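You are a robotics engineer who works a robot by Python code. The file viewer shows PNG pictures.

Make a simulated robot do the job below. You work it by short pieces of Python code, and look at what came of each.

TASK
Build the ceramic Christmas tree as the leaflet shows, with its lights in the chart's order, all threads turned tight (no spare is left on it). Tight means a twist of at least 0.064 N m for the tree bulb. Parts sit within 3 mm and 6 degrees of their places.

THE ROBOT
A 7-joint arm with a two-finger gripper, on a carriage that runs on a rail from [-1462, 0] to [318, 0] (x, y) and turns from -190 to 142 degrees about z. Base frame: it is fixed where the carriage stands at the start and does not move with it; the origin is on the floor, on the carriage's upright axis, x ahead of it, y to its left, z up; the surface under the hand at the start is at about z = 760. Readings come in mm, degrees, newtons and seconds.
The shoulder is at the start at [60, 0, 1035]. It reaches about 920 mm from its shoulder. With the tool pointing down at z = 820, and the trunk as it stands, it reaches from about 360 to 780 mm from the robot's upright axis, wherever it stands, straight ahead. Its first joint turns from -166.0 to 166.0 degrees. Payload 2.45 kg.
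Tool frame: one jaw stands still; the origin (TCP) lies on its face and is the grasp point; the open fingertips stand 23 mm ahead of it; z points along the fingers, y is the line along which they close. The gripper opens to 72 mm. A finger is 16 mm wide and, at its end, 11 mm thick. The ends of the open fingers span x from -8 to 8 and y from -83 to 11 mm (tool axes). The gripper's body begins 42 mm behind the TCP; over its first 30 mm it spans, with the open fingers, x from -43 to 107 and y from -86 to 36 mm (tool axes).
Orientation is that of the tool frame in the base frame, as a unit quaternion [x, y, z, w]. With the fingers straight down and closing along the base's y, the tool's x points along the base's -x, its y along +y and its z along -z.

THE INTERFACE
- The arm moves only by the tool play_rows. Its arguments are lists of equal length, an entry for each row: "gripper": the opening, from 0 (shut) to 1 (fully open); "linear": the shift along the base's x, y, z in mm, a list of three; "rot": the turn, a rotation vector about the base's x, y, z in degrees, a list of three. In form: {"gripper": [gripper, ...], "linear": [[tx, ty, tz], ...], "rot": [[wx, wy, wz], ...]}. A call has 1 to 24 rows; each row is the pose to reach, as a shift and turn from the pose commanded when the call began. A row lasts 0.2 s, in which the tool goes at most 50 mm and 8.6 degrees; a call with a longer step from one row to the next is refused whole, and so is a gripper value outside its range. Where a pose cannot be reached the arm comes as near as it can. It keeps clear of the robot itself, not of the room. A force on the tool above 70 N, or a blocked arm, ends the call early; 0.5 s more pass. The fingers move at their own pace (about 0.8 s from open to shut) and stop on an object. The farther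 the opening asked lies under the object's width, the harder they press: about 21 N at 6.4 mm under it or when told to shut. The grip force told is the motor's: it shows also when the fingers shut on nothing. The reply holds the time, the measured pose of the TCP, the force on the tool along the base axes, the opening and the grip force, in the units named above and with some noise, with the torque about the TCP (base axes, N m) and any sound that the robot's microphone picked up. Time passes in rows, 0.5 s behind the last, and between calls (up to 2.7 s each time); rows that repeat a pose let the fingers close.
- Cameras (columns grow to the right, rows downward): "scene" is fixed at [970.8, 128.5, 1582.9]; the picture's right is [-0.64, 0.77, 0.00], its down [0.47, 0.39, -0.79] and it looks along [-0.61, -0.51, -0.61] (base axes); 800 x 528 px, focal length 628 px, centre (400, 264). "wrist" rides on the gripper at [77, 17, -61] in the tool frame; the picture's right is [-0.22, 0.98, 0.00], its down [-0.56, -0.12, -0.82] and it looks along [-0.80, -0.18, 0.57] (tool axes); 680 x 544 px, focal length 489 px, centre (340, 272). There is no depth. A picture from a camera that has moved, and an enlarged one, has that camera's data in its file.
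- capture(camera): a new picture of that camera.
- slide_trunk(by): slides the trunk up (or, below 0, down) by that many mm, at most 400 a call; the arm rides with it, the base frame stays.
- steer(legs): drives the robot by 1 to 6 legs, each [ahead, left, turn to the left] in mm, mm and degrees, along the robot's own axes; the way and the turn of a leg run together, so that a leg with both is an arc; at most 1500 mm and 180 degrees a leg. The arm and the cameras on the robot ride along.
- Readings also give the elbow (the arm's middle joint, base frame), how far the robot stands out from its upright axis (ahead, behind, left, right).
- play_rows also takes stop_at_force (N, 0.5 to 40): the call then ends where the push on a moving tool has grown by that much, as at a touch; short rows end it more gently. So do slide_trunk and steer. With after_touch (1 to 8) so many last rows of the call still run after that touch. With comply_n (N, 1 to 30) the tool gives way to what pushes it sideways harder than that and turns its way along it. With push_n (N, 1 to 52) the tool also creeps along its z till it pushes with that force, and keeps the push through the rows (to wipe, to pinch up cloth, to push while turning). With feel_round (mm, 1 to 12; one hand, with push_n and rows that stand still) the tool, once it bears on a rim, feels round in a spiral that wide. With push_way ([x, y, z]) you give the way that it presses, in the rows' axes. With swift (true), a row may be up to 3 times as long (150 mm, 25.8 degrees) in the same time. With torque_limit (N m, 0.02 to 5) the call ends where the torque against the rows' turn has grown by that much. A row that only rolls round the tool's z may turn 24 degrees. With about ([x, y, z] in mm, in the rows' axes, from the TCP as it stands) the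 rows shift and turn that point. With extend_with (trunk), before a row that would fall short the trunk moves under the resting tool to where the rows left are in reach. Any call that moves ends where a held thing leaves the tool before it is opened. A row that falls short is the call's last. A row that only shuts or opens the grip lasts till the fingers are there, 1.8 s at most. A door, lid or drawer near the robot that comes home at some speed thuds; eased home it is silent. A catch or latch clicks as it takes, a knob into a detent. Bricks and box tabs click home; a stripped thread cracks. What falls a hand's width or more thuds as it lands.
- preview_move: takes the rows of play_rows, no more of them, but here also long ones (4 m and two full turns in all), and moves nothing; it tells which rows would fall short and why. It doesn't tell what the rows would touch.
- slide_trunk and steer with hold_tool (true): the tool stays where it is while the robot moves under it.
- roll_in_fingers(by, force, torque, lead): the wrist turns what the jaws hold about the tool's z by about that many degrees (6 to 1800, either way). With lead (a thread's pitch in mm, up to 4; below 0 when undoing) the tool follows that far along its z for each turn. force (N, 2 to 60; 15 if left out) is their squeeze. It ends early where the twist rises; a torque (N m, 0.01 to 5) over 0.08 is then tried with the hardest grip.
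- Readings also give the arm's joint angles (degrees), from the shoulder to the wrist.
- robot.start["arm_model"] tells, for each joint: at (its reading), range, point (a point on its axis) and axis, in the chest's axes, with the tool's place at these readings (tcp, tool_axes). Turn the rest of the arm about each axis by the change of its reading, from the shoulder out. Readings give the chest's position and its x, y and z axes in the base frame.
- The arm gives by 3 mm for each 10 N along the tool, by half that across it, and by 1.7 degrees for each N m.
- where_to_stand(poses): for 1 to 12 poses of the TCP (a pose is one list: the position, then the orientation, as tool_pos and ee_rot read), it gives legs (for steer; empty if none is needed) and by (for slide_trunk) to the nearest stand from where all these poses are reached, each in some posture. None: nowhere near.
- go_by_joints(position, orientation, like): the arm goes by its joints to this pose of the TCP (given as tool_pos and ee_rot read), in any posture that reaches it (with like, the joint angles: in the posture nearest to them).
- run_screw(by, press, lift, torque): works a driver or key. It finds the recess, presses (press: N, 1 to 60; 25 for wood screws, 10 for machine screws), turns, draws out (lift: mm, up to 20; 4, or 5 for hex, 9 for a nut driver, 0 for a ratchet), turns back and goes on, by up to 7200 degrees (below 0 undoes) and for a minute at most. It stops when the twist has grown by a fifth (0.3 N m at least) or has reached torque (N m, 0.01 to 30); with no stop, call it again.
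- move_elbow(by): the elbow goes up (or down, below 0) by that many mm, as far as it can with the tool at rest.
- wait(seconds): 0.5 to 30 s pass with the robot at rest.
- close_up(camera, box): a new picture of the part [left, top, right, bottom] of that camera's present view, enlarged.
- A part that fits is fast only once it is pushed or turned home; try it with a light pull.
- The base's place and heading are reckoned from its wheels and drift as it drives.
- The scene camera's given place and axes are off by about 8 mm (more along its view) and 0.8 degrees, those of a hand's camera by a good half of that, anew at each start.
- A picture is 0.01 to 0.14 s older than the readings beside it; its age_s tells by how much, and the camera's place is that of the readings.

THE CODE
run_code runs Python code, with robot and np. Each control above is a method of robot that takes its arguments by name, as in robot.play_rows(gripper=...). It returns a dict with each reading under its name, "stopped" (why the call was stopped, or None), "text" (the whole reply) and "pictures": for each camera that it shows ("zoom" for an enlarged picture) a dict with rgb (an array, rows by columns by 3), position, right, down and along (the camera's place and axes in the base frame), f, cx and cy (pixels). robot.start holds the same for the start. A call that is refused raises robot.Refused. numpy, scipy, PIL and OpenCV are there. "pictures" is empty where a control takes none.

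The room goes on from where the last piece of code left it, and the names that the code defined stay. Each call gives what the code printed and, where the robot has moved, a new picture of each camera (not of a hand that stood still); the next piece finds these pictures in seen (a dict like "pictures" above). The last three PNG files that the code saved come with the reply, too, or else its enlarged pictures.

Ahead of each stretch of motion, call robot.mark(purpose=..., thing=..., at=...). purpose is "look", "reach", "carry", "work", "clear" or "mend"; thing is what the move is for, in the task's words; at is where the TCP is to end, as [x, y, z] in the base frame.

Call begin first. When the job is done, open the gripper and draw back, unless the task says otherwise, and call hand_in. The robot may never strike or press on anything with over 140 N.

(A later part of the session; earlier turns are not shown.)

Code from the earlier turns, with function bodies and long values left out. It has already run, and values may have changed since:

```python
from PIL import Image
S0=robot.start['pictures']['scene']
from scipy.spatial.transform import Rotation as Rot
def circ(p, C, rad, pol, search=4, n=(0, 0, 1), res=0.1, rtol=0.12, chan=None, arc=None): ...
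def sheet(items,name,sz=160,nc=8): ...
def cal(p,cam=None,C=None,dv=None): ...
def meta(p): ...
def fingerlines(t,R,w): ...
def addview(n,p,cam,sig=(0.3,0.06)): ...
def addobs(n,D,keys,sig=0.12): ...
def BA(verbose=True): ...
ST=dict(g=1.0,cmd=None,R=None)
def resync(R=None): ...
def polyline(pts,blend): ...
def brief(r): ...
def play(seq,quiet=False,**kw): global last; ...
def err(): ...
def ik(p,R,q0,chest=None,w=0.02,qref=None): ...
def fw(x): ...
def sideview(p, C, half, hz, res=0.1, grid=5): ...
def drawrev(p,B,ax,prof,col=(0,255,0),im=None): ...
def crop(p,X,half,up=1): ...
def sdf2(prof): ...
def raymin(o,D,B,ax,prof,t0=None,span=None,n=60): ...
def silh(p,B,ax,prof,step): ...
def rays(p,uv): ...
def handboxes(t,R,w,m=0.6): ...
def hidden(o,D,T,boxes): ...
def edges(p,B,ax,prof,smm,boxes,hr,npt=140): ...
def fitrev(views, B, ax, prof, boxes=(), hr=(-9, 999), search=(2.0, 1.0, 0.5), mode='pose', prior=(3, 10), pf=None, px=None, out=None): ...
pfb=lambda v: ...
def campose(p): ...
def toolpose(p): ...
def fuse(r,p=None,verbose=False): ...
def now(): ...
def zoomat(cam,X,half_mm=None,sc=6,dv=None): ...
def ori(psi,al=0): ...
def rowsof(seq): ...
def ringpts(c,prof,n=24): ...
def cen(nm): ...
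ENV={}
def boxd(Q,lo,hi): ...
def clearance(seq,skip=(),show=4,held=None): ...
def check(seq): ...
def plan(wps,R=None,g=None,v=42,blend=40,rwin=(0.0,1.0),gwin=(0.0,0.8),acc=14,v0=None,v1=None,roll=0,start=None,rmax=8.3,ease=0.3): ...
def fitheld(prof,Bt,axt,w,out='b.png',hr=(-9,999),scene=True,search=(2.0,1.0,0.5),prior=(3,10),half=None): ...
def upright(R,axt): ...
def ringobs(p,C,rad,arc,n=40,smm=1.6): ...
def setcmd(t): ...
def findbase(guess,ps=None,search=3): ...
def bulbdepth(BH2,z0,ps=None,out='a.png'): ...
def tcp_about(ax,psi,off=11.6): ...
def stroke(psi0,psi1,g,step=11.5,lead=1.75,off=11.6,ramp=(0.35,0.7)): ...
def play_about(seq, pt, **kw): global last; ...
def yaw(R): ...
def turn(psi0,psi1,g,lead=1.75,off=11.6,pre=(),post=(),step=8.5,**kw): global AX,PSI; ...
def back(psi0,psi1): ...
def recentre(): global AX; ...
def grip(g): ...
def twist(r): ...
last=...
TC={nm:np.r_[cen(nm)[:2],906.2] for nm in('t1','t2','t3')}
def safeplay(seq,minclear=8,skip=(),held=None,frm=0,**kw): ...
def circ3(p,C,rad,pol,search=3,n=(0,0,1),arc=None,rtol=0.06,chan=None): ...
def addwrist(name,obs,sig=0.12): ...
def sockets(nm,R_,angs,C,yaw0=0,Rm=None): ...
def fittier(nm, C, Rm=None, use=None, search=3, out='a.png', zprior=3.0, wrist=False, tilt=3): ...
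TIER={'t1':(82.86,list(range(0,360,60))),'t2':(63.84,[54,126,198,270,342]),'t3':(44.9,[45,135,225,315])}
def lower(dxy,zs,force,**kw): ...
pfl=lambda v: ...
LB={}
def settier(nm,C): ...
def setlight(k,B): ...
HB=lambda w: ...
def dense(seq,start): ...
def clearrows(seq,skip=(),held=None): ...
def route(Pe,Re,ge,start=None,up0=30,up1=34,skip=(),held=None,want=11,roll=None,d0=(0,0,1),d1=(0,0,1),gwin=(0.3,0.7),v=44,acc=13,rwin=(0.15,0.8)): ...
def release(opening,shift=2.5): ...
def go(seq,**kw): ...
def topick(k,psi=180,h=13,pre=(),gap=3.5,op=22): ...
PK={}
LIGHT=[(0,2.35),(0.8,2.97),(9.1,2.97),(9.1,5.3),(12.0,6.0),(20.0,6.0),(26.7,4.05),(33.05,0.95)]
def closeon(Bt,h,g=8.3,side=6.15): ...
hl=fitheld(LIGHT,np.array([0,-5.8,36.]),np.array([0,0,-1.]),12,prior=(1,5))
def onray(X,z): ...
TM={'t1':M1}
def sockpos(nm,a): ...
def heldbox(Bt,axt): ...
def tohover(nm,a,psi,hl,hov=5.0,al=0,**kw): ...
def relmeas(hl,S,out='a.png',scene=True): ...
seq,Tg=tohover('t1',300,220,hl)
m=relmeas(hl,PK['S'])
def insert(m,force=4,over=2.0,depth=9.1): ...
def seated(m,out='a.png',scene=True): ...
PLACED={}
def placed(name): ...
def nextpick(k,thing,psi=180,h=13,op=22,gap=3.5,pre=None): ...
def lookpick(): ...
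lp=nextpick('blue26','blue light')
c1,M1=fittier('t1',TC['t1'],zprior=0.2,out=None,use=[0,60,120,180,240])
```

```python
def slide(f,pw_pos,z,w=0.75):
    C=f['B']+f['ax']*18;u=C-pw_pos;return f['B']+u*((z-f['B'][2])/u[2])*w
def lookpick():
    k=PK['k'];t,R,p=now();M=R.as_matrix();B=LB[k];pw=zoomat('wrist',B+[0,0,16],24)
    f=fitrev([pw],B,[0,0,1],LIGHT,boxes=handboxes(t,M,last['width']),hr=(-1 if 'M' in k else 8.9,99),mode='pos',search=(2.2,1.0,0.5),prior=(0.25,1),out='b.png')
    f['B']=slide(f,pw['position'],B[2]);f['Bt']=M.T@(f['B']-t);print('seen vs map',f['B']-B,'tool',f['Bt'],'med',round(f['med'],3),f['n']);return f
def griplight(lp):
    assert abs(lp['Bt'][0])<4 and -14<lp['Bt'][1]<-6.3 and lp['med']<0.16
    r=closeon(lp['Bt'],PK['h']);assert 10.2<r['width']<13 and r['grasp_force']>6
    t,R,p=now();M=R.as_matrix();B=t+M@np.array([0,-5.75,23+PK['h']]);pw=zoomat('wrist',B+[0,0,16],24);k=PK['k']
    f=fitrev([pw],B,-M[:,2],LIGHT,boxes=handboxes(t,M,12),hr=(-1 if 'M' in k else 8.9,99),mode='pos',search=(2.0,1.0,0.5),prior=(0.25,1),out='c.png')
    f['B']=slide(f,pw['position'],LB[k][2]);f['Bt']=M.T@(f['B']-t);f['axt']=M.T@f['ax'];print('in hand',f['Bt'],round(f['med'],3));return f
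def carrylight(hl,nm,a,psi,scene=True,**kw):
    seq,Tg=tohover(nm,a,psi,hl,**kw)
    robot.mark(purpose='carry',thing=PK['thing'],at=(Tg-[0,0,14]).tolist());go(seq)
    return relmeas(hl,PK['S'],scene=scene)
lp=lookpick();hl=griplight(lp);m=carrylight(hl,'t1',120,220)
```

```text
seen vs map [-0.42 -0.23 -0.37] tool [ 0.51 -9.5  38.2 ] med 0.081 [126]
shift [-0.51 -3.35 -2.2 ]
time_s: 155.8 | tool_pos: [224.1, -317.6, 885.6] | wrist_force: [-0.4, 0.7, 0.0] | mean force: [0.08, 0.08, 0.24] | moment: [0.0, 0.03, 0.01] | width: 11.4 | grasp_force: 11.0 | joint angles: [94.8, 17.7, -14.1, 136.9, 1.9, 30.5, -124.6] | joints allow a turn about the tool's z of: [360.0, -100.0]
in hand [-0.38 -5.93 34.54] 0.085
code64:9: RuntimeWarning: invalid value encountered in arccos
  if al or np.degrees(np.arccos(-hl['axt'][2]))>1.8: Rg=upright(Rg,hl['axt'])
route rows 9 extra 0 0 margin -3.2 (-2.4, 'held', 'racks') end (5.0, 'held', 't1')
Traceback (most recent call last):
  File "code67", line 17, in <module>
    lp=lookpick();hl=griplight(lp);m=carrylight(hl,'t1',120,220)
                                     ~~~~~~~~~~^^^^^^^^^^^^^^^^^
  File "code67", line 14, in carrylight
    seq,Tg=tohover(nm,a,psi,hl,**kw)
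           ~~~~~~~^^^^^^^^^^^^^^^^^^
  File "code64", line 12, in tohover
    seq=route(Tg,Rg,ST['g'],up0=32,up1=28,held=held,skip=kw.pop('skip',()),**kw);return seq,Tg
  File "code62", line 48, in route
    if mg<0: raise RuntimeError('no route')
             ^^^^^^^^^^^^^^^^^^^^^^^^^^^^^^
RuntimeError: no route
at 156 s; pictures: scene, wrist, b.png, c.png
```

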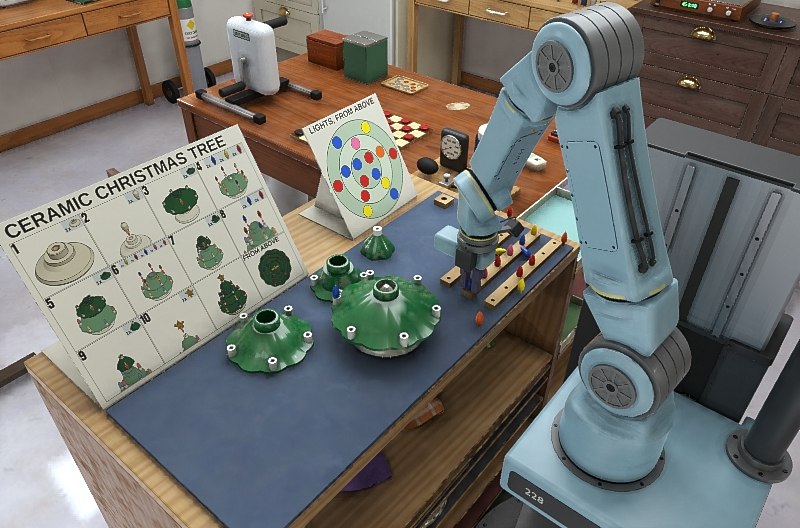

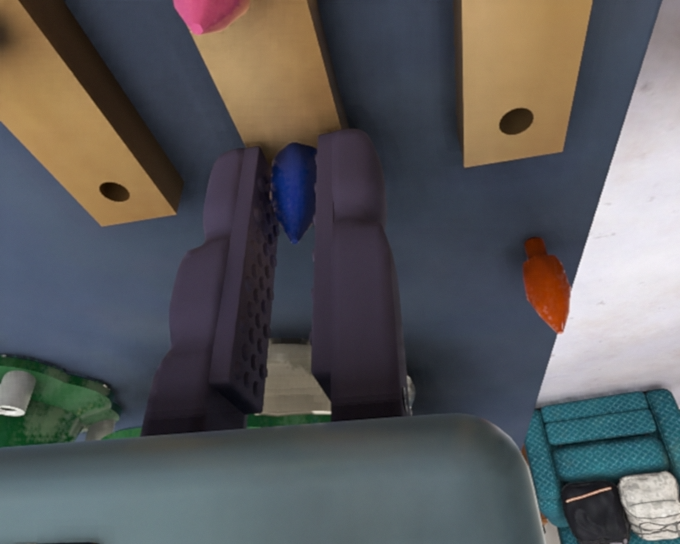

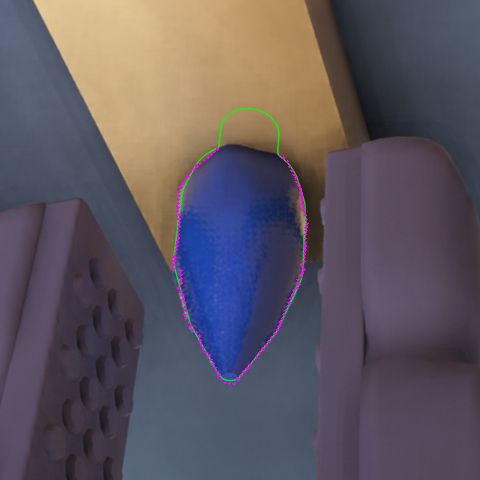

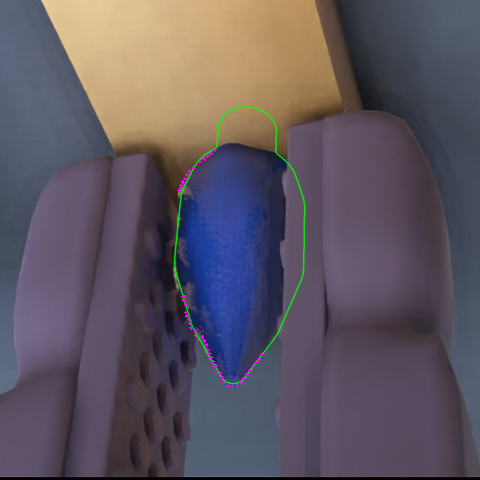

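```python
def route(Pe,Re,ge,start=None,up0=30,up1=34,skip=(),held=None,want=11,roll=None,d0=(0,0,1),d1=(0,0,1),gwin=(0.3,0.7),v=44,acc=13,rwin=(0.2,0.8)):
    start=start or (ST['cmd'],ST['R'],ST['g']);P0=start[0];best=None;cands=[]
    if roll is None:
        y0,y1=yaw(start[1]),yaw(Re);wr=lambda a:(a+85)%360-85;roll=wr(y0)-wr(y1)
    for a in range(0,200,12):
        for b in range(0,200,12):
            A=P0+np.array(d0)*up0+[0,0,a];B=Pe+np.array(d1)*up1+[0,0,b];cands.append((np.linalg.norm(A-P0)+np.linalg.norm(B-A)+np.linalg.norm(Pe-B)+0.3*abs(A[2]-B[2]),a,b,A,B))
    for _,a,b,A,B in sorted(cands,key=lambda c:c[0])[:160]:
        seq=plan([A,B,Pe],R=Re,g=ge,start=start,blend=(min(up0+a-18,60),min(up1+b-22,60)),roll=roll,rwin=rwin,gwin=gwin,v=v,acc=acc,v0=6,v1=3.5,ease=0.2)
        ds=dense(seq,start);cr=clearrows(ds,skip,held)
        need=[-9 if (np.linalg.norm((q[0]-P0)[:2])<0.3 and (q[1]*start[1].inv()).magnitude()<0.02) else min(want,0.8+0.8*min(np.linalg.norm((q[0]-P0)[:2]),np.linalg.norm((q[0]-Pe)[:2]))) for q in ds]
        mg=min(c[0]-n for c,n in zip(cr,need))
        if best is None or mg>best[0]:best=(mg,seq,a,b,cr,int(np.argmin([c[0]-n for c,n in zip(cr,need)])))
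        if mg>=0:break
    mg,seq,a,b,cr,i=best;print('route rows',len(seq),'extra',a,b,'margin',round(mg,1),cr[i],'end',cr[-1])
    if mg<0: raise RuntimeError('no route')
    return seq
def tohover(nm,a,psi,hl,hov=5.0,al=0,**kw):
    S=sockpos(nm,a);Rg=ori(psi,al)
    if al or -hl['axt'][2]<np.cos(np.radians(1.8)): Rg=upright(Rg,hl['axt'])
    Tg=S+[0,0,hov]-Rg.apply(hl['Bt']);ENV.pop(PK['k'],None);PK.update(nm=nm,a=a,S=S)
    Bt=hl['Bt'];held=(Bt+[-3,-3,-12],Bt+[3,3,0]) if not al else (Bt-2.5,Bt+2.5)
    seq=route(Tg,Rg,ST['g'],up0=36,up1=30,held=held,skip=kw.pop('skip',()),**kw);return seq,Tg
m=carrylight(hl,'t1',120,220)
```

```text
route rows 9 extra 0 0 margin 4.2 (5.0, 'held', 't1') end (5.0, 'held', 't1')
preview 9 every row is in reach
time_s: 158.0 | tool_pos: [349.5, -301.3, 949.3] | wrist_force: [0.2, -0.5, 0.6] | moment: [0.0, -0.02, 0.01] | width: 11.4 | grasp_force: 10.7 | joint angles: [80.2, 5.5, -4.6, 137.1, -10.7, 43.9, -136.6] | joints allow a turn about the tool's z of: [360.0, -40.0]
pos err [ 1.9   0.61 -0.99] rot err [0.35 0.09 0.13]
socket [ 351.63 -305.5   911.03] (vs plan [0.18 0.29 0.  ] ) hand shift [ 0.22 -0.14  0.67] | light tool [-0.25 -5.88 34.45] tilt [0.62 0.16] med 0.054 [70, 90] => d [-1.75 -0.36 -4.75]
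at 158 s; pictures: scene, wrist, t.png, a.png
```

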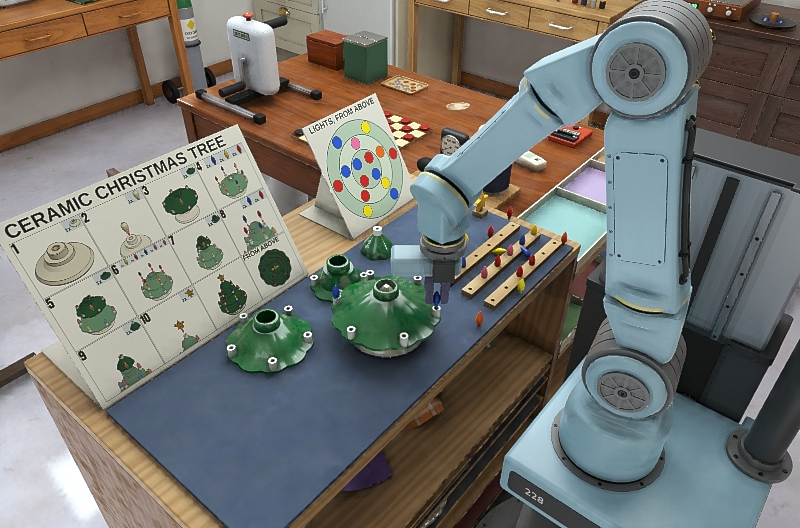

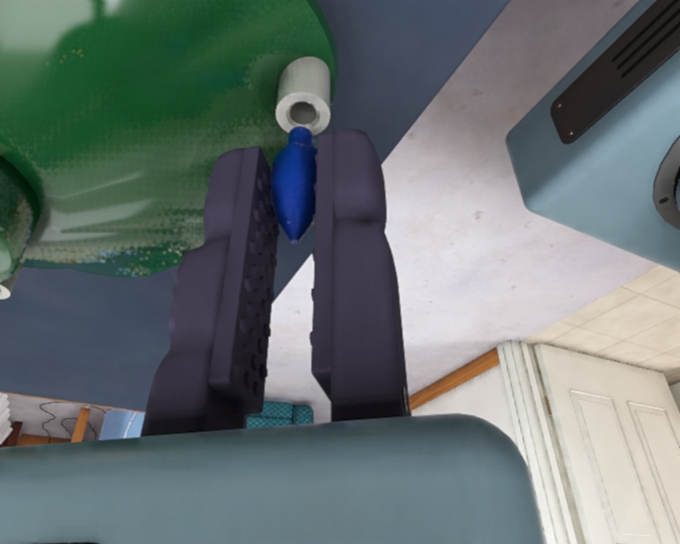

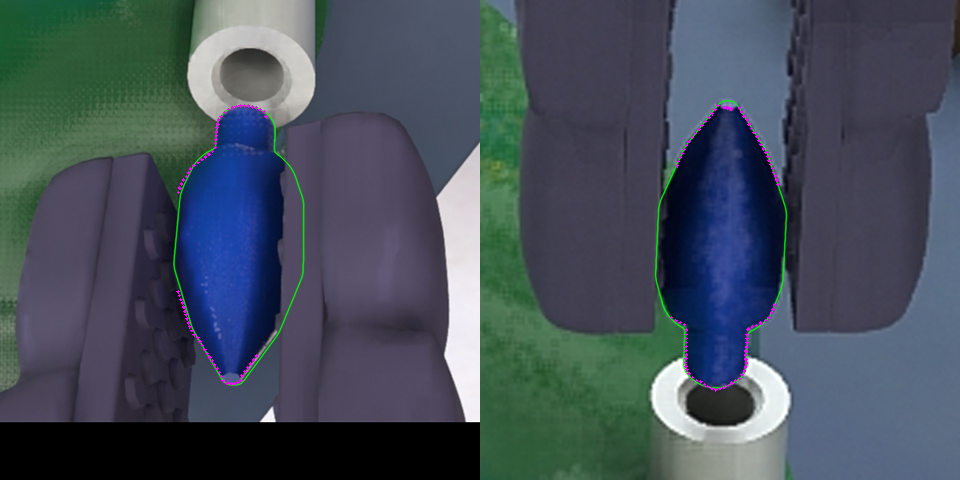

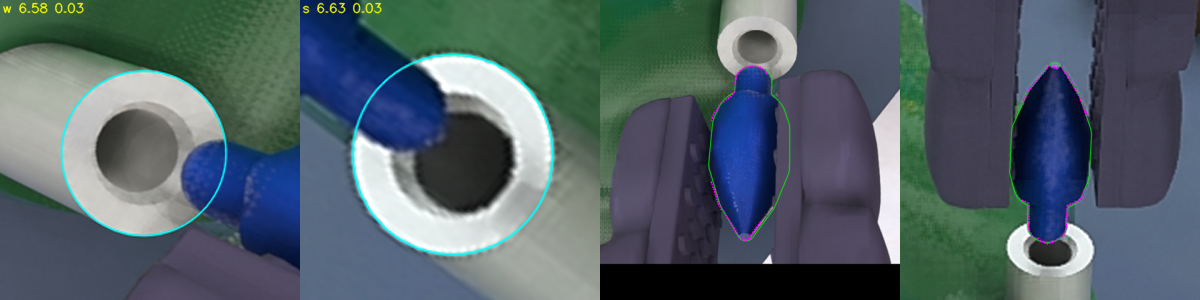

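```python
def refine(m,scene=True,keep=2.0):
    d=m['d'].copy();d[2]+=keep;c0=ST['cmd'].copy()
    play([(c0+d*[0.7,0.7,0.5],ST['R'],ST['g']),(c0+d,ST['R'],ST['g'])],quiet=True)
    return relmeas(m,m['S'],scene=scene)
robot.mark(purpose='work',thing='blue light',at=(ST['cmd']+m['d']+[0,0,-9]).tolist())
m=refine(m)
```

```text
socket [ 351.65 -305.49  911.03] (vs plan [0.01 0.01 0.  ] ) hand shift [0.35 0.02 0.68] | light tool [-0.19 -5.9  34.55] tilt [1.02 0.13] med 0.063 [69, 91] => d [ 1.95  1.28 -3.19]
at 159 s; pictures: scene, wrist, t.png, a.png
```

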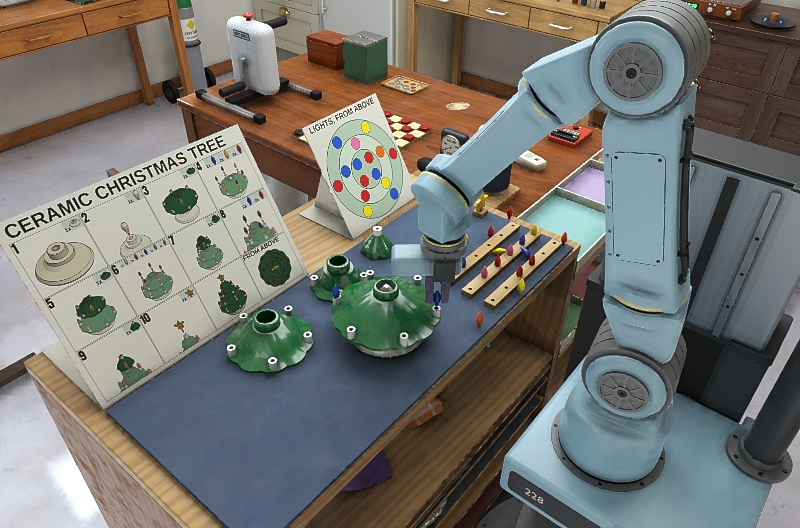

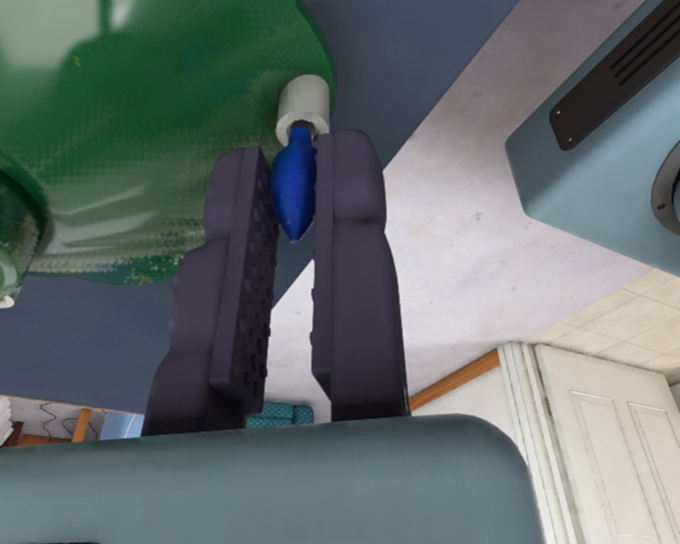

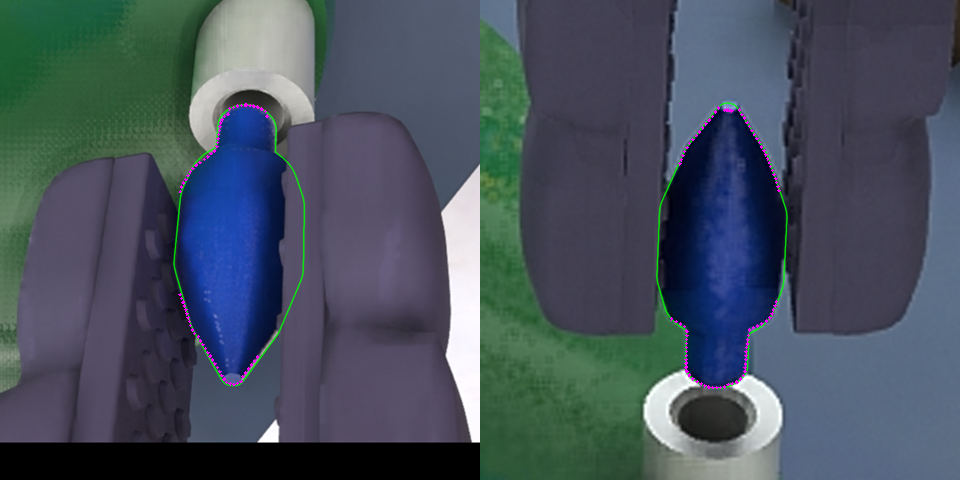

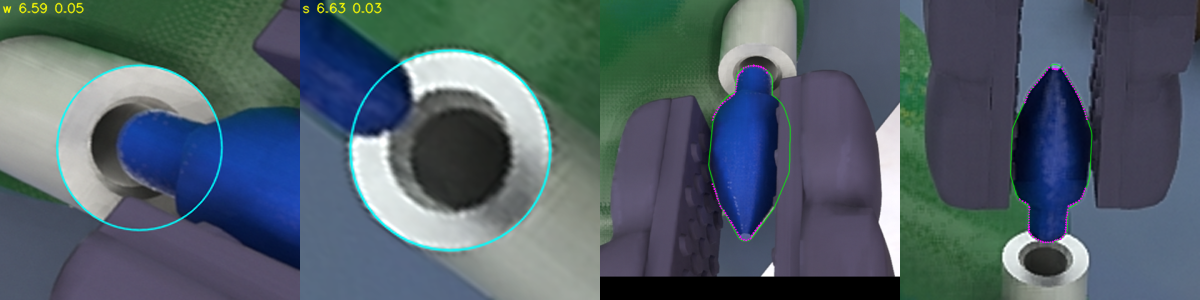

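```python
print(last['joint angles'],last['tool_pos'],ST['cmd'])
r=robot.wait(seconds=1.0);last=r;print(r['joint angles'],r['tool_pos'])
m=relmeas(m,m['S'])
```

```text
[80.6, 5.8, -4.9, 137.1, -10.5, 43.5, -137.3] [345.3, -302.9, 947.9] [ 346.26 -301.65  947.48]
[80.6, 5.8, -4.9, 137.1, -10.5, 43.5, -137.3] [345.4, -302.8, 947.8]
socket [ 351.64 -305.49  911.03] (vs plan [-0.01 -0.    0.  ] ) hand shift [0.4  0.06 0.67] | light tool [-0.17 -5.86 34.5 ] tilt [1.02 0.11] med 0.068 [68, 91] => d [ 1.86  1.14 -3.18]
at 160 s; pictures: scene, wrist, t.png, a.png
```

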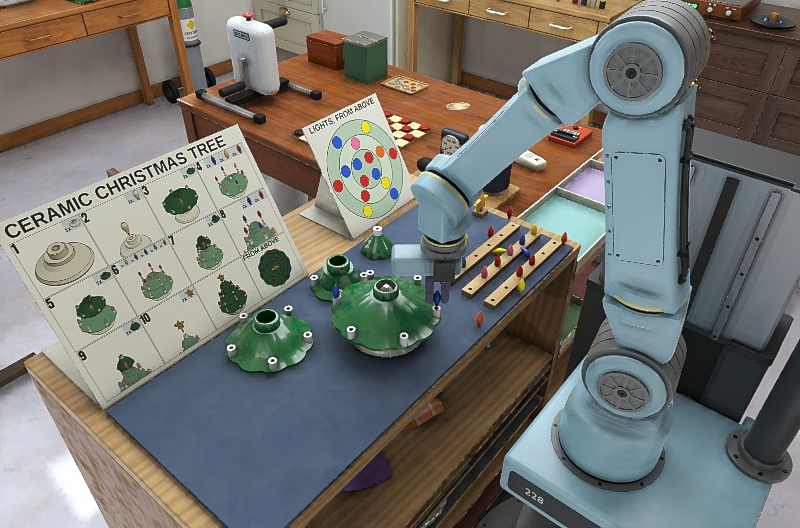

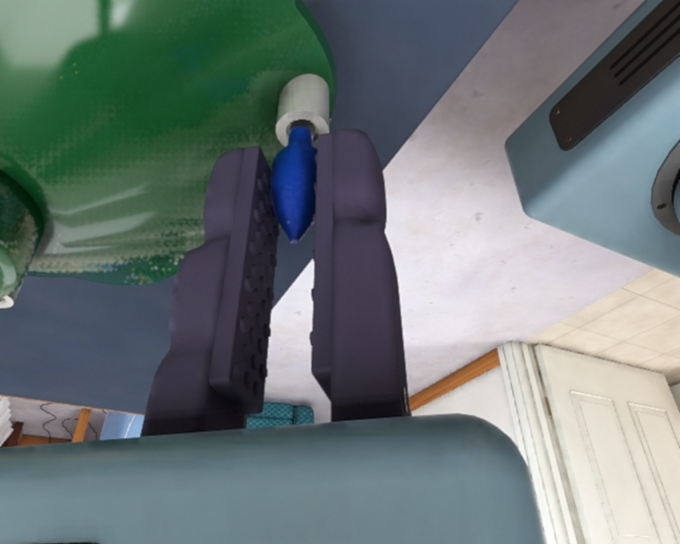

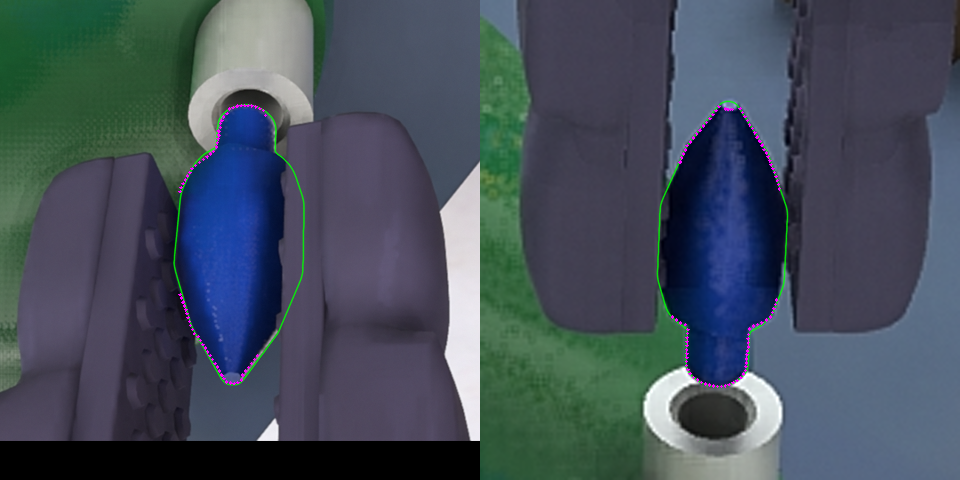

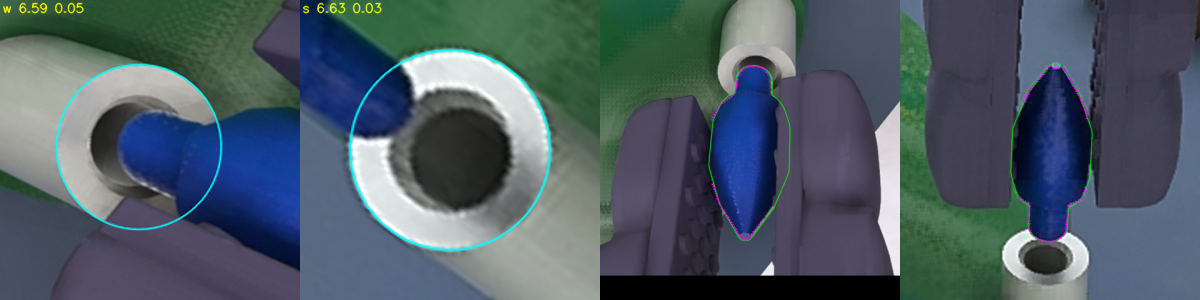

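```python
TAIL=np.array([0.6,1.5,3,5.5,9,14,21,30,40,50]+[99]*200);HEAD=np.array([4,10,18,27,36,45]+[99]*200)
def plan2(wps,R=None,g=None,v=40,blend=40,rwin=(0.0,1.0),gwin=(0.0,0.8),roll=0,start=None,rmax=8.3,ease=0.2,tail=TAIL,head=HEAD):
    p0,R0,g0=start or (ST['cmd'],ST['R'],ST['g']);R=R0 if R is None else R;g=g0 if g is None else g
    P_=polyline([p0]+list(wps),blend);s=np.r_[0,np.cumsum(np.linalg.norm(np.diff(P_,axis=0),axis=1))];Ls=max(s[-1],1e-6)
    rz=lambda a:Rot.from_rotvec([0,0,np.radians(a)])
    rv=(R*(R0*rz(roll)).inv()).as_rotvec();Rf=lambda x:Rot.from_rotvec(rv*x)*R0*rz(roll*x)
    ang=max(np.degrees((Rf(x+.01)*Rf(x).inv()).magnitude())*100 for x in(0,.25,.5,.75,.99))
    def sm(u,w): x=np.clip((u-w[0])/(w[1]-w[0]),0,1);return (1-ease)*x+ease*x*x*(3-2*x)
    for n in range(2,120):
        prof=lambda vv:np.minimum.reduce([np.full(n,float(vv)),head[:n],tail[:n][::-1]])
        if prof(v).sum()<Ls: continue
        ut=(np.arange(n)+1)/n
        if np.diff(np.r_[0,sm(ut,rwin)]).max()*ang<=rmax:break
    lo,hi=0.01,v
    for _ in range(30):
        mid=(lo+hi)/2
        if prof(mid).sum()<Ls:lo=mid
        else:hi=mid
    vel=prof(hi);u=np.cumsum(vel)/vel.sum()
    pos=np.stack([np.interp(u*Ls,s,P_[:,k]) for k in range(3)],1)
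    return [(pos[k],Rf(sm(ut[k],rwin)),float(g0+(g-g0)*sm(ut[k],gwin))) for k in range(n)]
def route(Pe,Re,ge,start=None,up0=30,up1=34,skip=(),held=None,want=13,roll=None,d0=(0,0,1),d1=(0,0,1),gwin=(0.25,0.6),v=38,rwin=(0.14,0.7),rmax=8.3,ease=0.2):
    start=start or (ST['cmd'],ST['R'],ST['g']);P0=start[0];best=None;cands=[]
    if roll is None:
        y0,y1=yaw(start[1]),yaw(Re);wr=lambda a:(a+85)%360-85;roll=wr(y0)-wr(y1)
    for a in range(0,200,12):
        for b in range(0,200,12):
            A=P0+np.array(d0)*up0+[0,0,a];B=Pe+np.array(d1)*up1+[0,0,b];cands.append((np.linalg.norm(A-P0)+np.linalg.norm(B-A)+np.linalg.norm(Pe-B)+0.3*abs(A[2]-B[2]),a,b,A,B))
    for _,a,b,A,B in sorted(cands,key=lambda c:c[0])[:200]:
        seq=plan2([A,B,Pe],R=Re,g=ge,start=start,blend=(min(up0+a-18,60),min(up1+b-24,60)),roll=roll,rwin=rwin,gwin=gwin,v=v,rmax=rmax,ease=ease)
        ds=dense(seq,start);cr=clearrows(ds,skip,held)
        need=[-9 if (np.linalg.norm((q[0]-P0)[:2])<0.3 and (q[1]*start[1].inv()).magnitude()<0.02) else min(want,0.8+0.8*min(np.linalg.norm((q[0]-P0)[:2]),np.linalg.norm((q[0]-Pe)[:2]))) for q in ds]
        mg=min(c[0]-n for c,n in zip(cr,need))
        if best is None or mg>best[0]:best=(mg,seq,a,b,cr,int(np.argmin([c[0]-n for c,n in zip(cr,need)])))
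        if mg>=0:break
    mg,seq,a,b,cr,i=best;print('route rows',len(seq),'extra',a,b,'margin',round(mg,1),cr[i],'end',cr[-1])
    if mg<0: raise RuntimeError('no route')
    return seq
def insert(m,force=3.5,over=1.0,depth=9.1):
    h=-m['d'][2];zs=[h*0.2,h*0.4,max(h-1.3,h*0.6)]+list(np.arange(h,h+depth-2,1.7));zs+=list(np.arange(zs[-1]+1.2,h+depth+over-0.3,1.0))+[h+depth+over]
    return lower(m['d'][:2],zs,force)
r=insert(m);f=seated(m)
```

```text
time_s: 162.8 | tool_pos: [348.4, -301.1, 936.6] | wrist_force: [1.5, -0.6, 0.9] | moment: [-0.01, -0.02, -0.02] | width: 11.4 | grasp_force: 11.1 | joint angles: [80.3, 7.3, -4.8, 138.3, -9.3, 40.4, -136.3] | joints allow a turn about the tool's z of: [360.0, -40.0] | stopped in row 11: the force on the tool changed by as much as was asked; the commanded pose now lies on the row's line, as far along as the tool got
!! stopped stopped in row 11: the force on the tool changed by as much as was asked; the commanded pose now lies on the row's line, as far along as the tool got
went down 11.5
light vs seat [ 1.3   0.37 -0.38] tilt [-1.3  -0.18] tool [-0.94 -6.28 34.39]
at 163 s; pictures: scene, wrist, a.png
```

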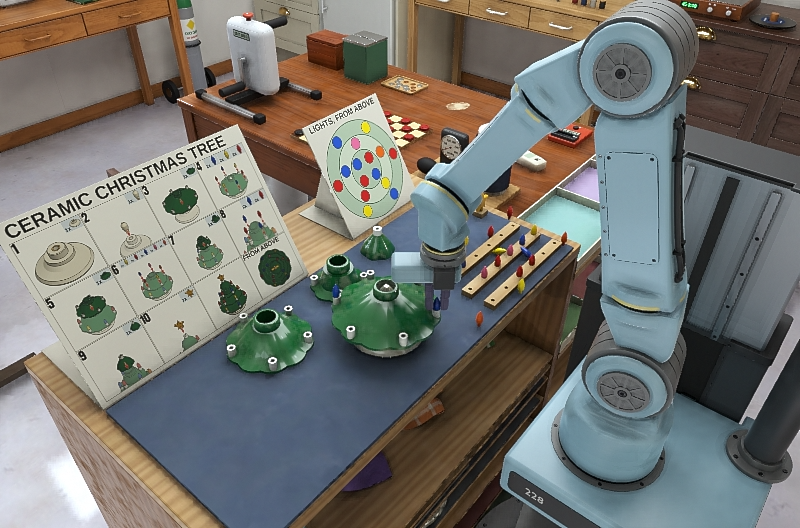

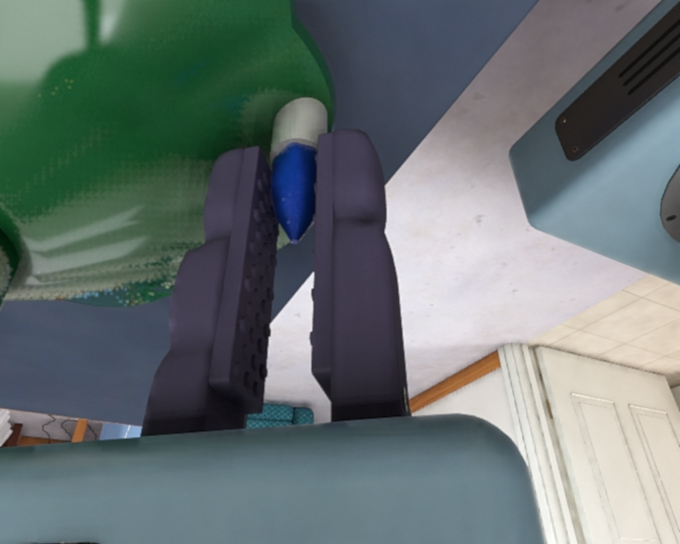

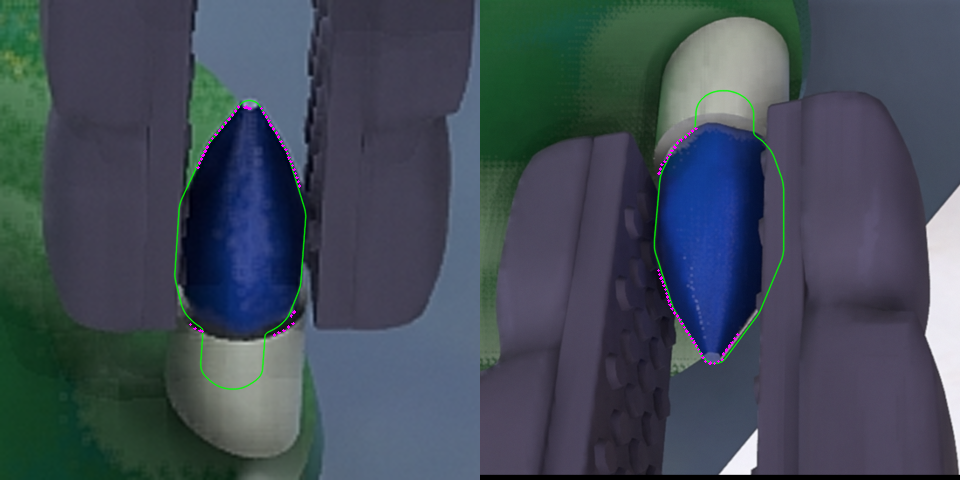

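```python
placed('blue');lp=nextpick('yelM1','yellow light',gap=4.5,op=24)
def recheck(nm,z,use=None):
    c1,M1=fittier(nm,TC[nm],TM[nm],zprior=0.2,out=None,use=use,search=2);TC[nm]=onray(c1,z);TM[nm]=Rot.from_rotvec([0,0,Rot.from_matrix(M1).as_rotvec()[2]]).as_matrix();settier(nm,TC[nm]);print(TC[nm])
recheck('t1',946,[0,60,180,240])
```

```text
route rows 17 extra 12 0 margin 2.1 (13.0, 'moving', 't1_120') end (4.4, 'fixed', 'yelM1')
preview 19 every row is in reach
time_s: 167.1 | tool_pos: [111.0, -402.5, 884.2] | wrist_force: [0.0, -0.2, -0.4] | moment: [-0.01, -0.01, 0.0] | width: 23.7 | grasp_force: 0.0 | joint angles: [103.6, 30.0, -18.1, 114.5, 3.3, 43.9, -142.7] | joints allow a turn about the tool's z of: [360.0, -60.0]
pos err [-0.28 -0.67 -0.84] rot err [ 0.09 -0.01  0.36]
seen vs map [-0.14  0.01  0.01] tool [-0.08 -9.78 35.13] med 0.068 [156]
t1 n 4 C [ 393.11 -377.37  946.21] rot [-0.08  0.04 -0.68] sd [0.23 0.2  0.28 0.04 0.03 0.02] cost 1.5
[ 392.92 -377.53  946.  ]
at 167 s; pictures: scene, wrist, b.png
```

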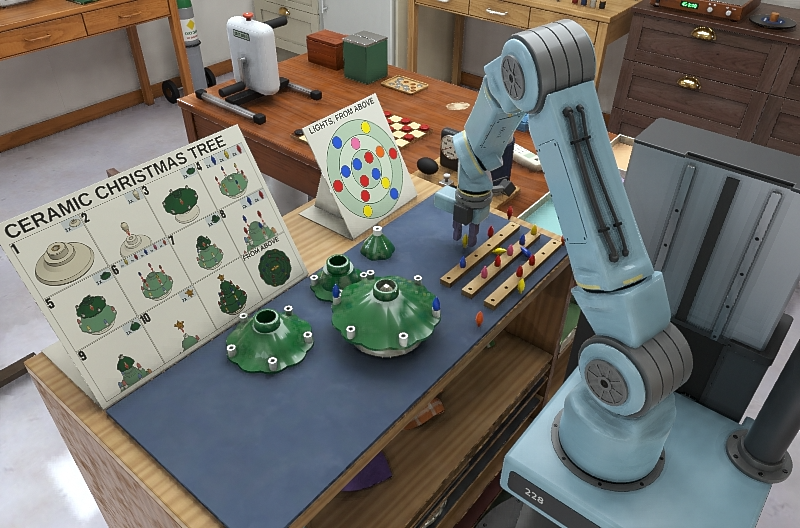

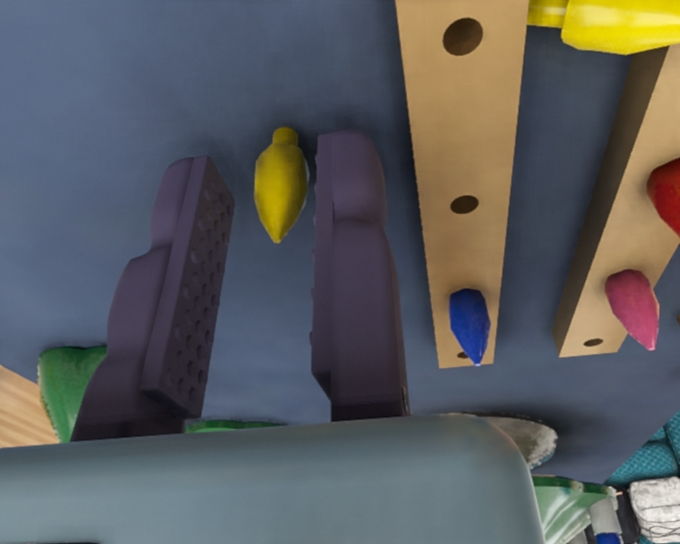

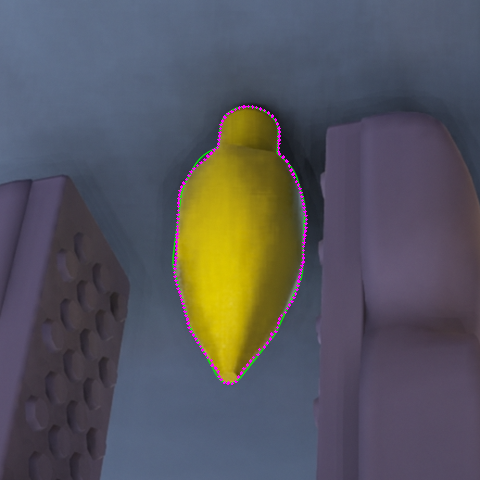

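```python
hl=griplight(lp);m=carrylight(hl,'t1',240,220)
```

```text
shift [ 0.08 -3.63  0.87]
time_s: 168.8 | tool_pos: [111.1, -405.1, 884.8] | wrist_force: [-0.2, -0.2, -0.2] | mean force: [-0.2, -0.23, -0.07] | moment: [-0.03, 0.02, 0.01] | width: 11.5 | grasp_force: 9.8 | joint angles: [103.4, 30.1, -18.1, 113.9, 3.1, 44.4, -142.5] | joints allow a turn about the tool's z of: [360.0, -60.0]
in hand [ 0.24 -5.95 36.39] 0.073
route rows 17 extra 0 0 margin 4.2 (5.0, 'held', 't1') end (5.0, 'held', 't1')
preview 17 every row is in reach
time_s: 172.4 | tool_pos: [347.8, -443.0, 951.9] | wrist_force: [0.5, -0.1, -0.5] | moment: [-0.03, 0.01, -0.02] | width: 11.5 | grasp_force: 9.3 | joint angles: [81.1, 21.6, -6.8, 112.0, -11.3, 54.4, -144.1] | joints allow a turn about the tool's z of: [360.0, -70.0]
pos err [ 0.49  0.45 -0.81] rot err [0.08 0.25 0.34]
socket [ 350.53 -448.98  911.05] (vs plan [-0.11 -0.19  0.  ] ) hand shift [-0.1  -0.27  0.35] | light tool [ 0.44 -5.9  36.02] tilt [-0.01 -0.12] med 0.072 [77, 96] => d [-0.19 -0.35 -4.9 ]
at 172 s; pictures: scene, wrist, c.png, t.png, a.png
```

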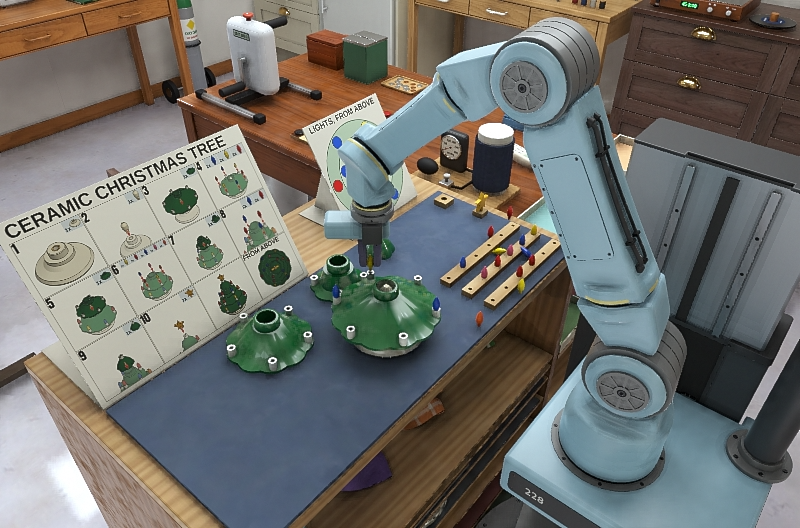

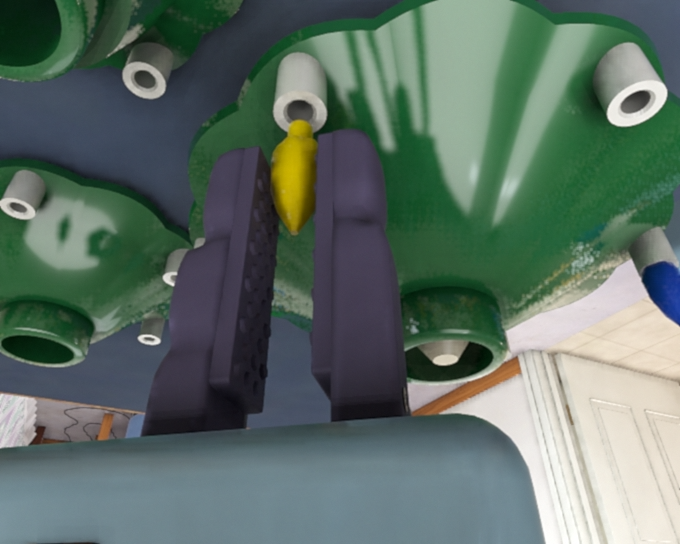

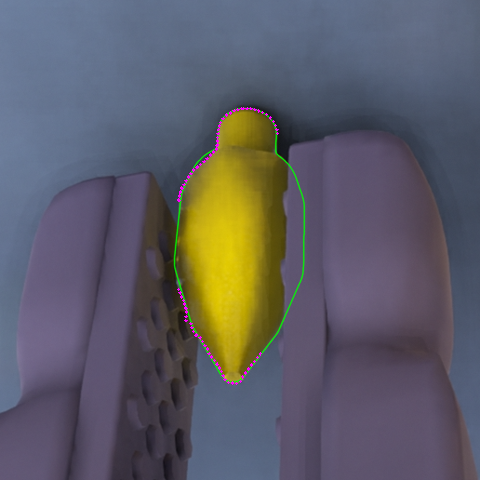

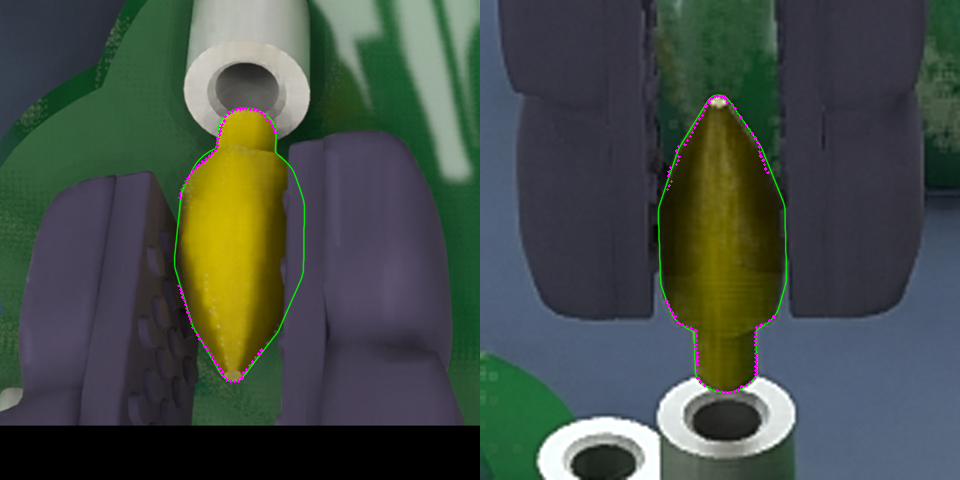

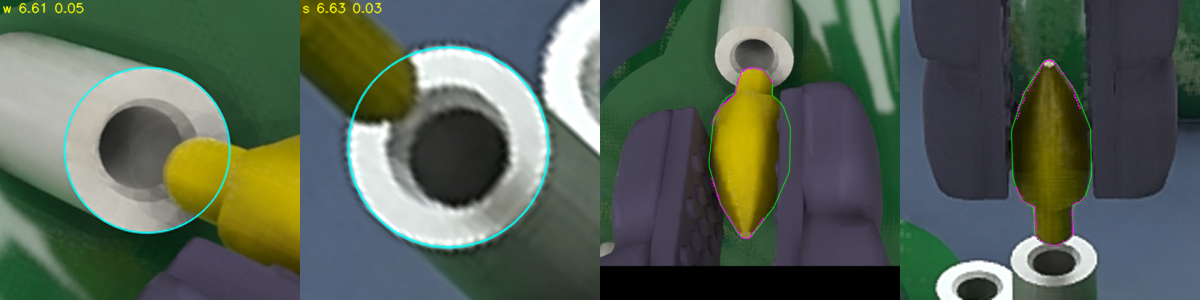

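```python
def putin(m,scene=True):
    d=m['d'].copy();n=np.linalg.norm(d[:2]);assert n<2.6 and m['okw'] and m['med']<0.15 and 1.5<-d[2]<9
    mm=dict(m);d[:2]*=0.8*max(0,n-0.4)/n;mm['d']=d;z0=now()[0][2]
    robot.mark(purpose='work',thing=PK['thing'],at=(ST['cmd']+d+[0,0,-9]).tolist())
    r=insert(mm);dz=z0-now()[0][2];print('sank',round(dz,1),'of',round(9.1-d[2],1))
    f=seated(m,scene=scene);e=f['B'][2]-(m['S'][2]-9.1)
    assert abs(dz-(9.1-d[2]))<2.2 and e<1.3,'not seated'
    placed(PK['thing']);return f
putin(m);lp=nextpick('yelM2','yellow light',gap=4.5,op=24,h=14.5);recheck('t1',946,[0,60,180])
```

```text
time_s: 175.4 | tool_pos: [346.4, -445.0, 938.2] | wrist_force: [1.2, 0.6, 2.6] | moment: [-0.01, -0.04, -0.01] | width: 11.5 | grasp_force: 9.2 | joint angles: [81.4, 22.9, -6.6, 112.9, -10.3, 51.8, -143.7] | joints allow a turn about the tool's z of: [360.0, -70.0] | stopped in row 11: the force on the tool changed by as much as was asked; the commanded pose now lies on the row's line, as far along as the tool got
!! stopped stopped in row 11: the force on the tool changed by as much as was asked; the commanded pose now lies on the row's line, as far along as the tool got
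went down 14.1
sank 13.5 of 14.0
light vs seat [ 0.07 -0.51 -0.66] tilt [-0.39  0.49] tool [-0.35 -6.47 36.79]
route rows 18 extra 12 24 margin 0.7 (13.7, 'moving', 't1_240') end (3.0, 'moving', 'racks')
preview 20 every row is in reach
time_s: 180.0 | tool_pos: [162.2, -243.5, 886.8] | wrist_force: [0.3, 0.4, 0.7] | moment: [-0.03, -0.01, 0.03] | width: 23.5 | grasp_force: 0.0 | joint angles: [103.0, 14.0, -22.5, 144.0, 6.4, 27.3, -144.2] | joints allow a turn about the tool's z of: [360.0, -70.0]
pos err [-0.69  0.08  0.75] rot err [0.   0.08 0.36]
seen vs map [-0.53  0.53 -0.02] tool [-0.15 -9.95 38.27] med 0.066 [156]
t1 n 3 C [ 393.04 -377.31  946.13] rot [-0.05  0.05 -0.7 ] sd [0.21 0.18 0.25 0.06 0.04 0.03] cost 1.3
[ 392.93 -377.41  946.  ]
at 180 s; pictures: scene, wrist, a.png, b.png
```

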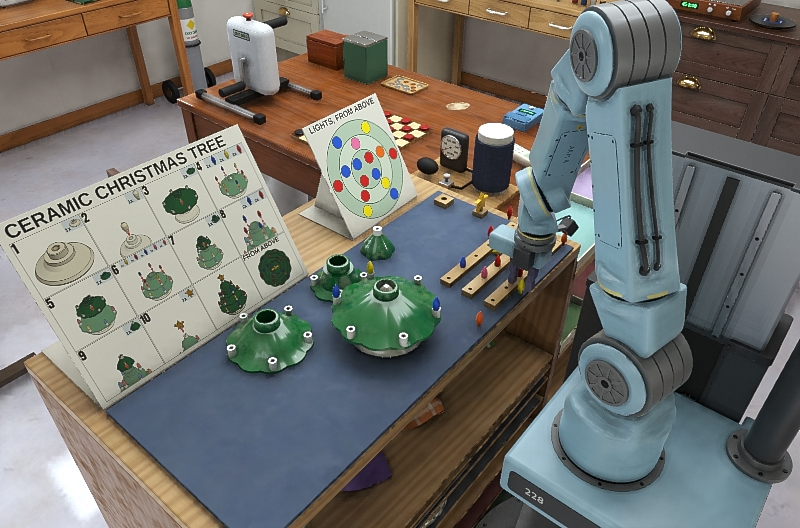

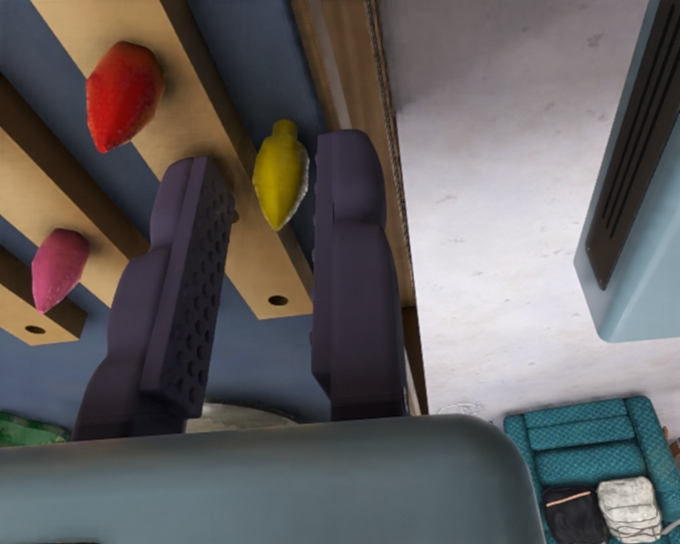

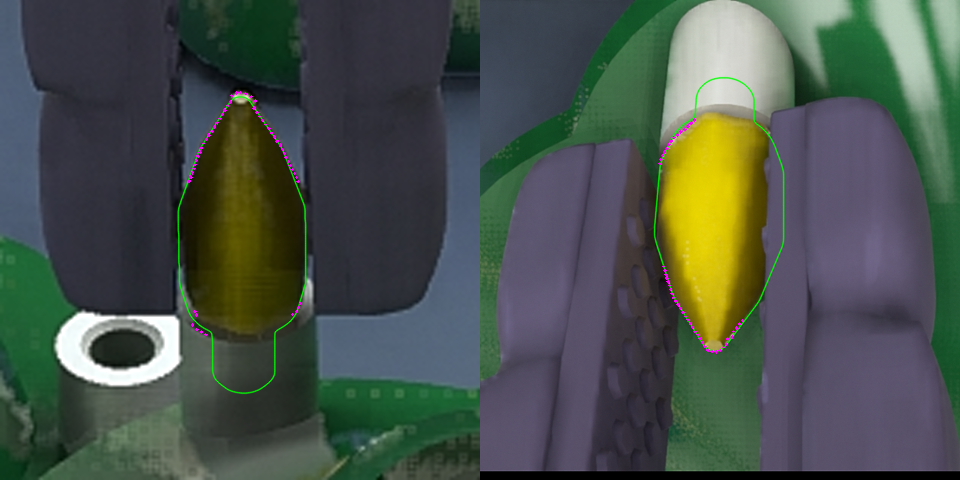

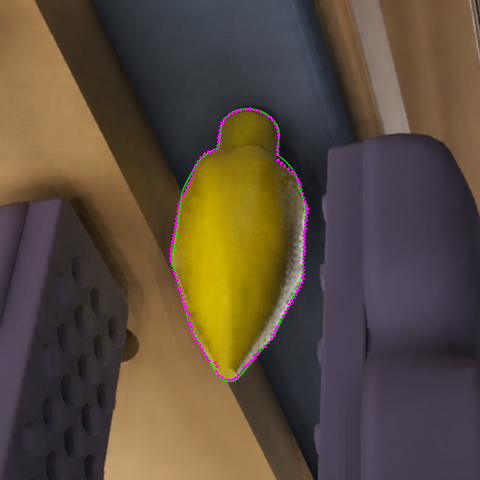

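```python
hl=griplight(lp);m=carrylight(hl,'t1',60,220)
```

```text
shift [ 0.15 -3.8  -0.77]
time_s: 181.2 | tool_pos: [162.6, -247.3, 884.9] | wrist_force: [0.1, -0.9, 0.4] | mean force: [-0.43, 0.16, 0.43] | moment: [0.0, 0.01, -0.02] | width: 11.5 | grasp_force: 10.8 | joint angles: [102.8, 14.4, -22.3, 143.6, 6.6, 27.3, -143.9] | joints allow a turn about the tool's z of: [360.0, -70.0]
in hand [ 0.32 -5.6  37.26] 0.093
route rows 18 extra 24 12 margin 0.6 (13.6, 'held', 't1_120') end (5.0, 'held', 't1')
preview 18 every row is in reach
time_s: 185.1 | tool_pos: [432.8, -304.6, 954.4] | wrist_force: [-0.1, 0.4, -0.4] | moment: [-0.01, 0.0, 0.0] | width: 11.5 | grasp_force: 10.7 | joint angles: [67.5, 7.4, -2.4, 133.3, -11.4, 46.0, -122.2] | joints allow a turn about the tool's z of: [360.0, -50.0]
pos err [ 0.87 -2.2   1.35] rot err [0.25 0.02 0.03]
socket [ 435.29 -306.1   911.05] (vs plan [0.05 0.07 0.  ] ) hand shift [0.16 0.47 0.56] | light tool [-0.41 -6.27 38.16] tilt [-0.1   1.16] med 0.052 [77, 100] => d [-1.96  1.68 -5.99]
at 185 s; pictures: scene, wrist, c.png, t.png, a.png
```

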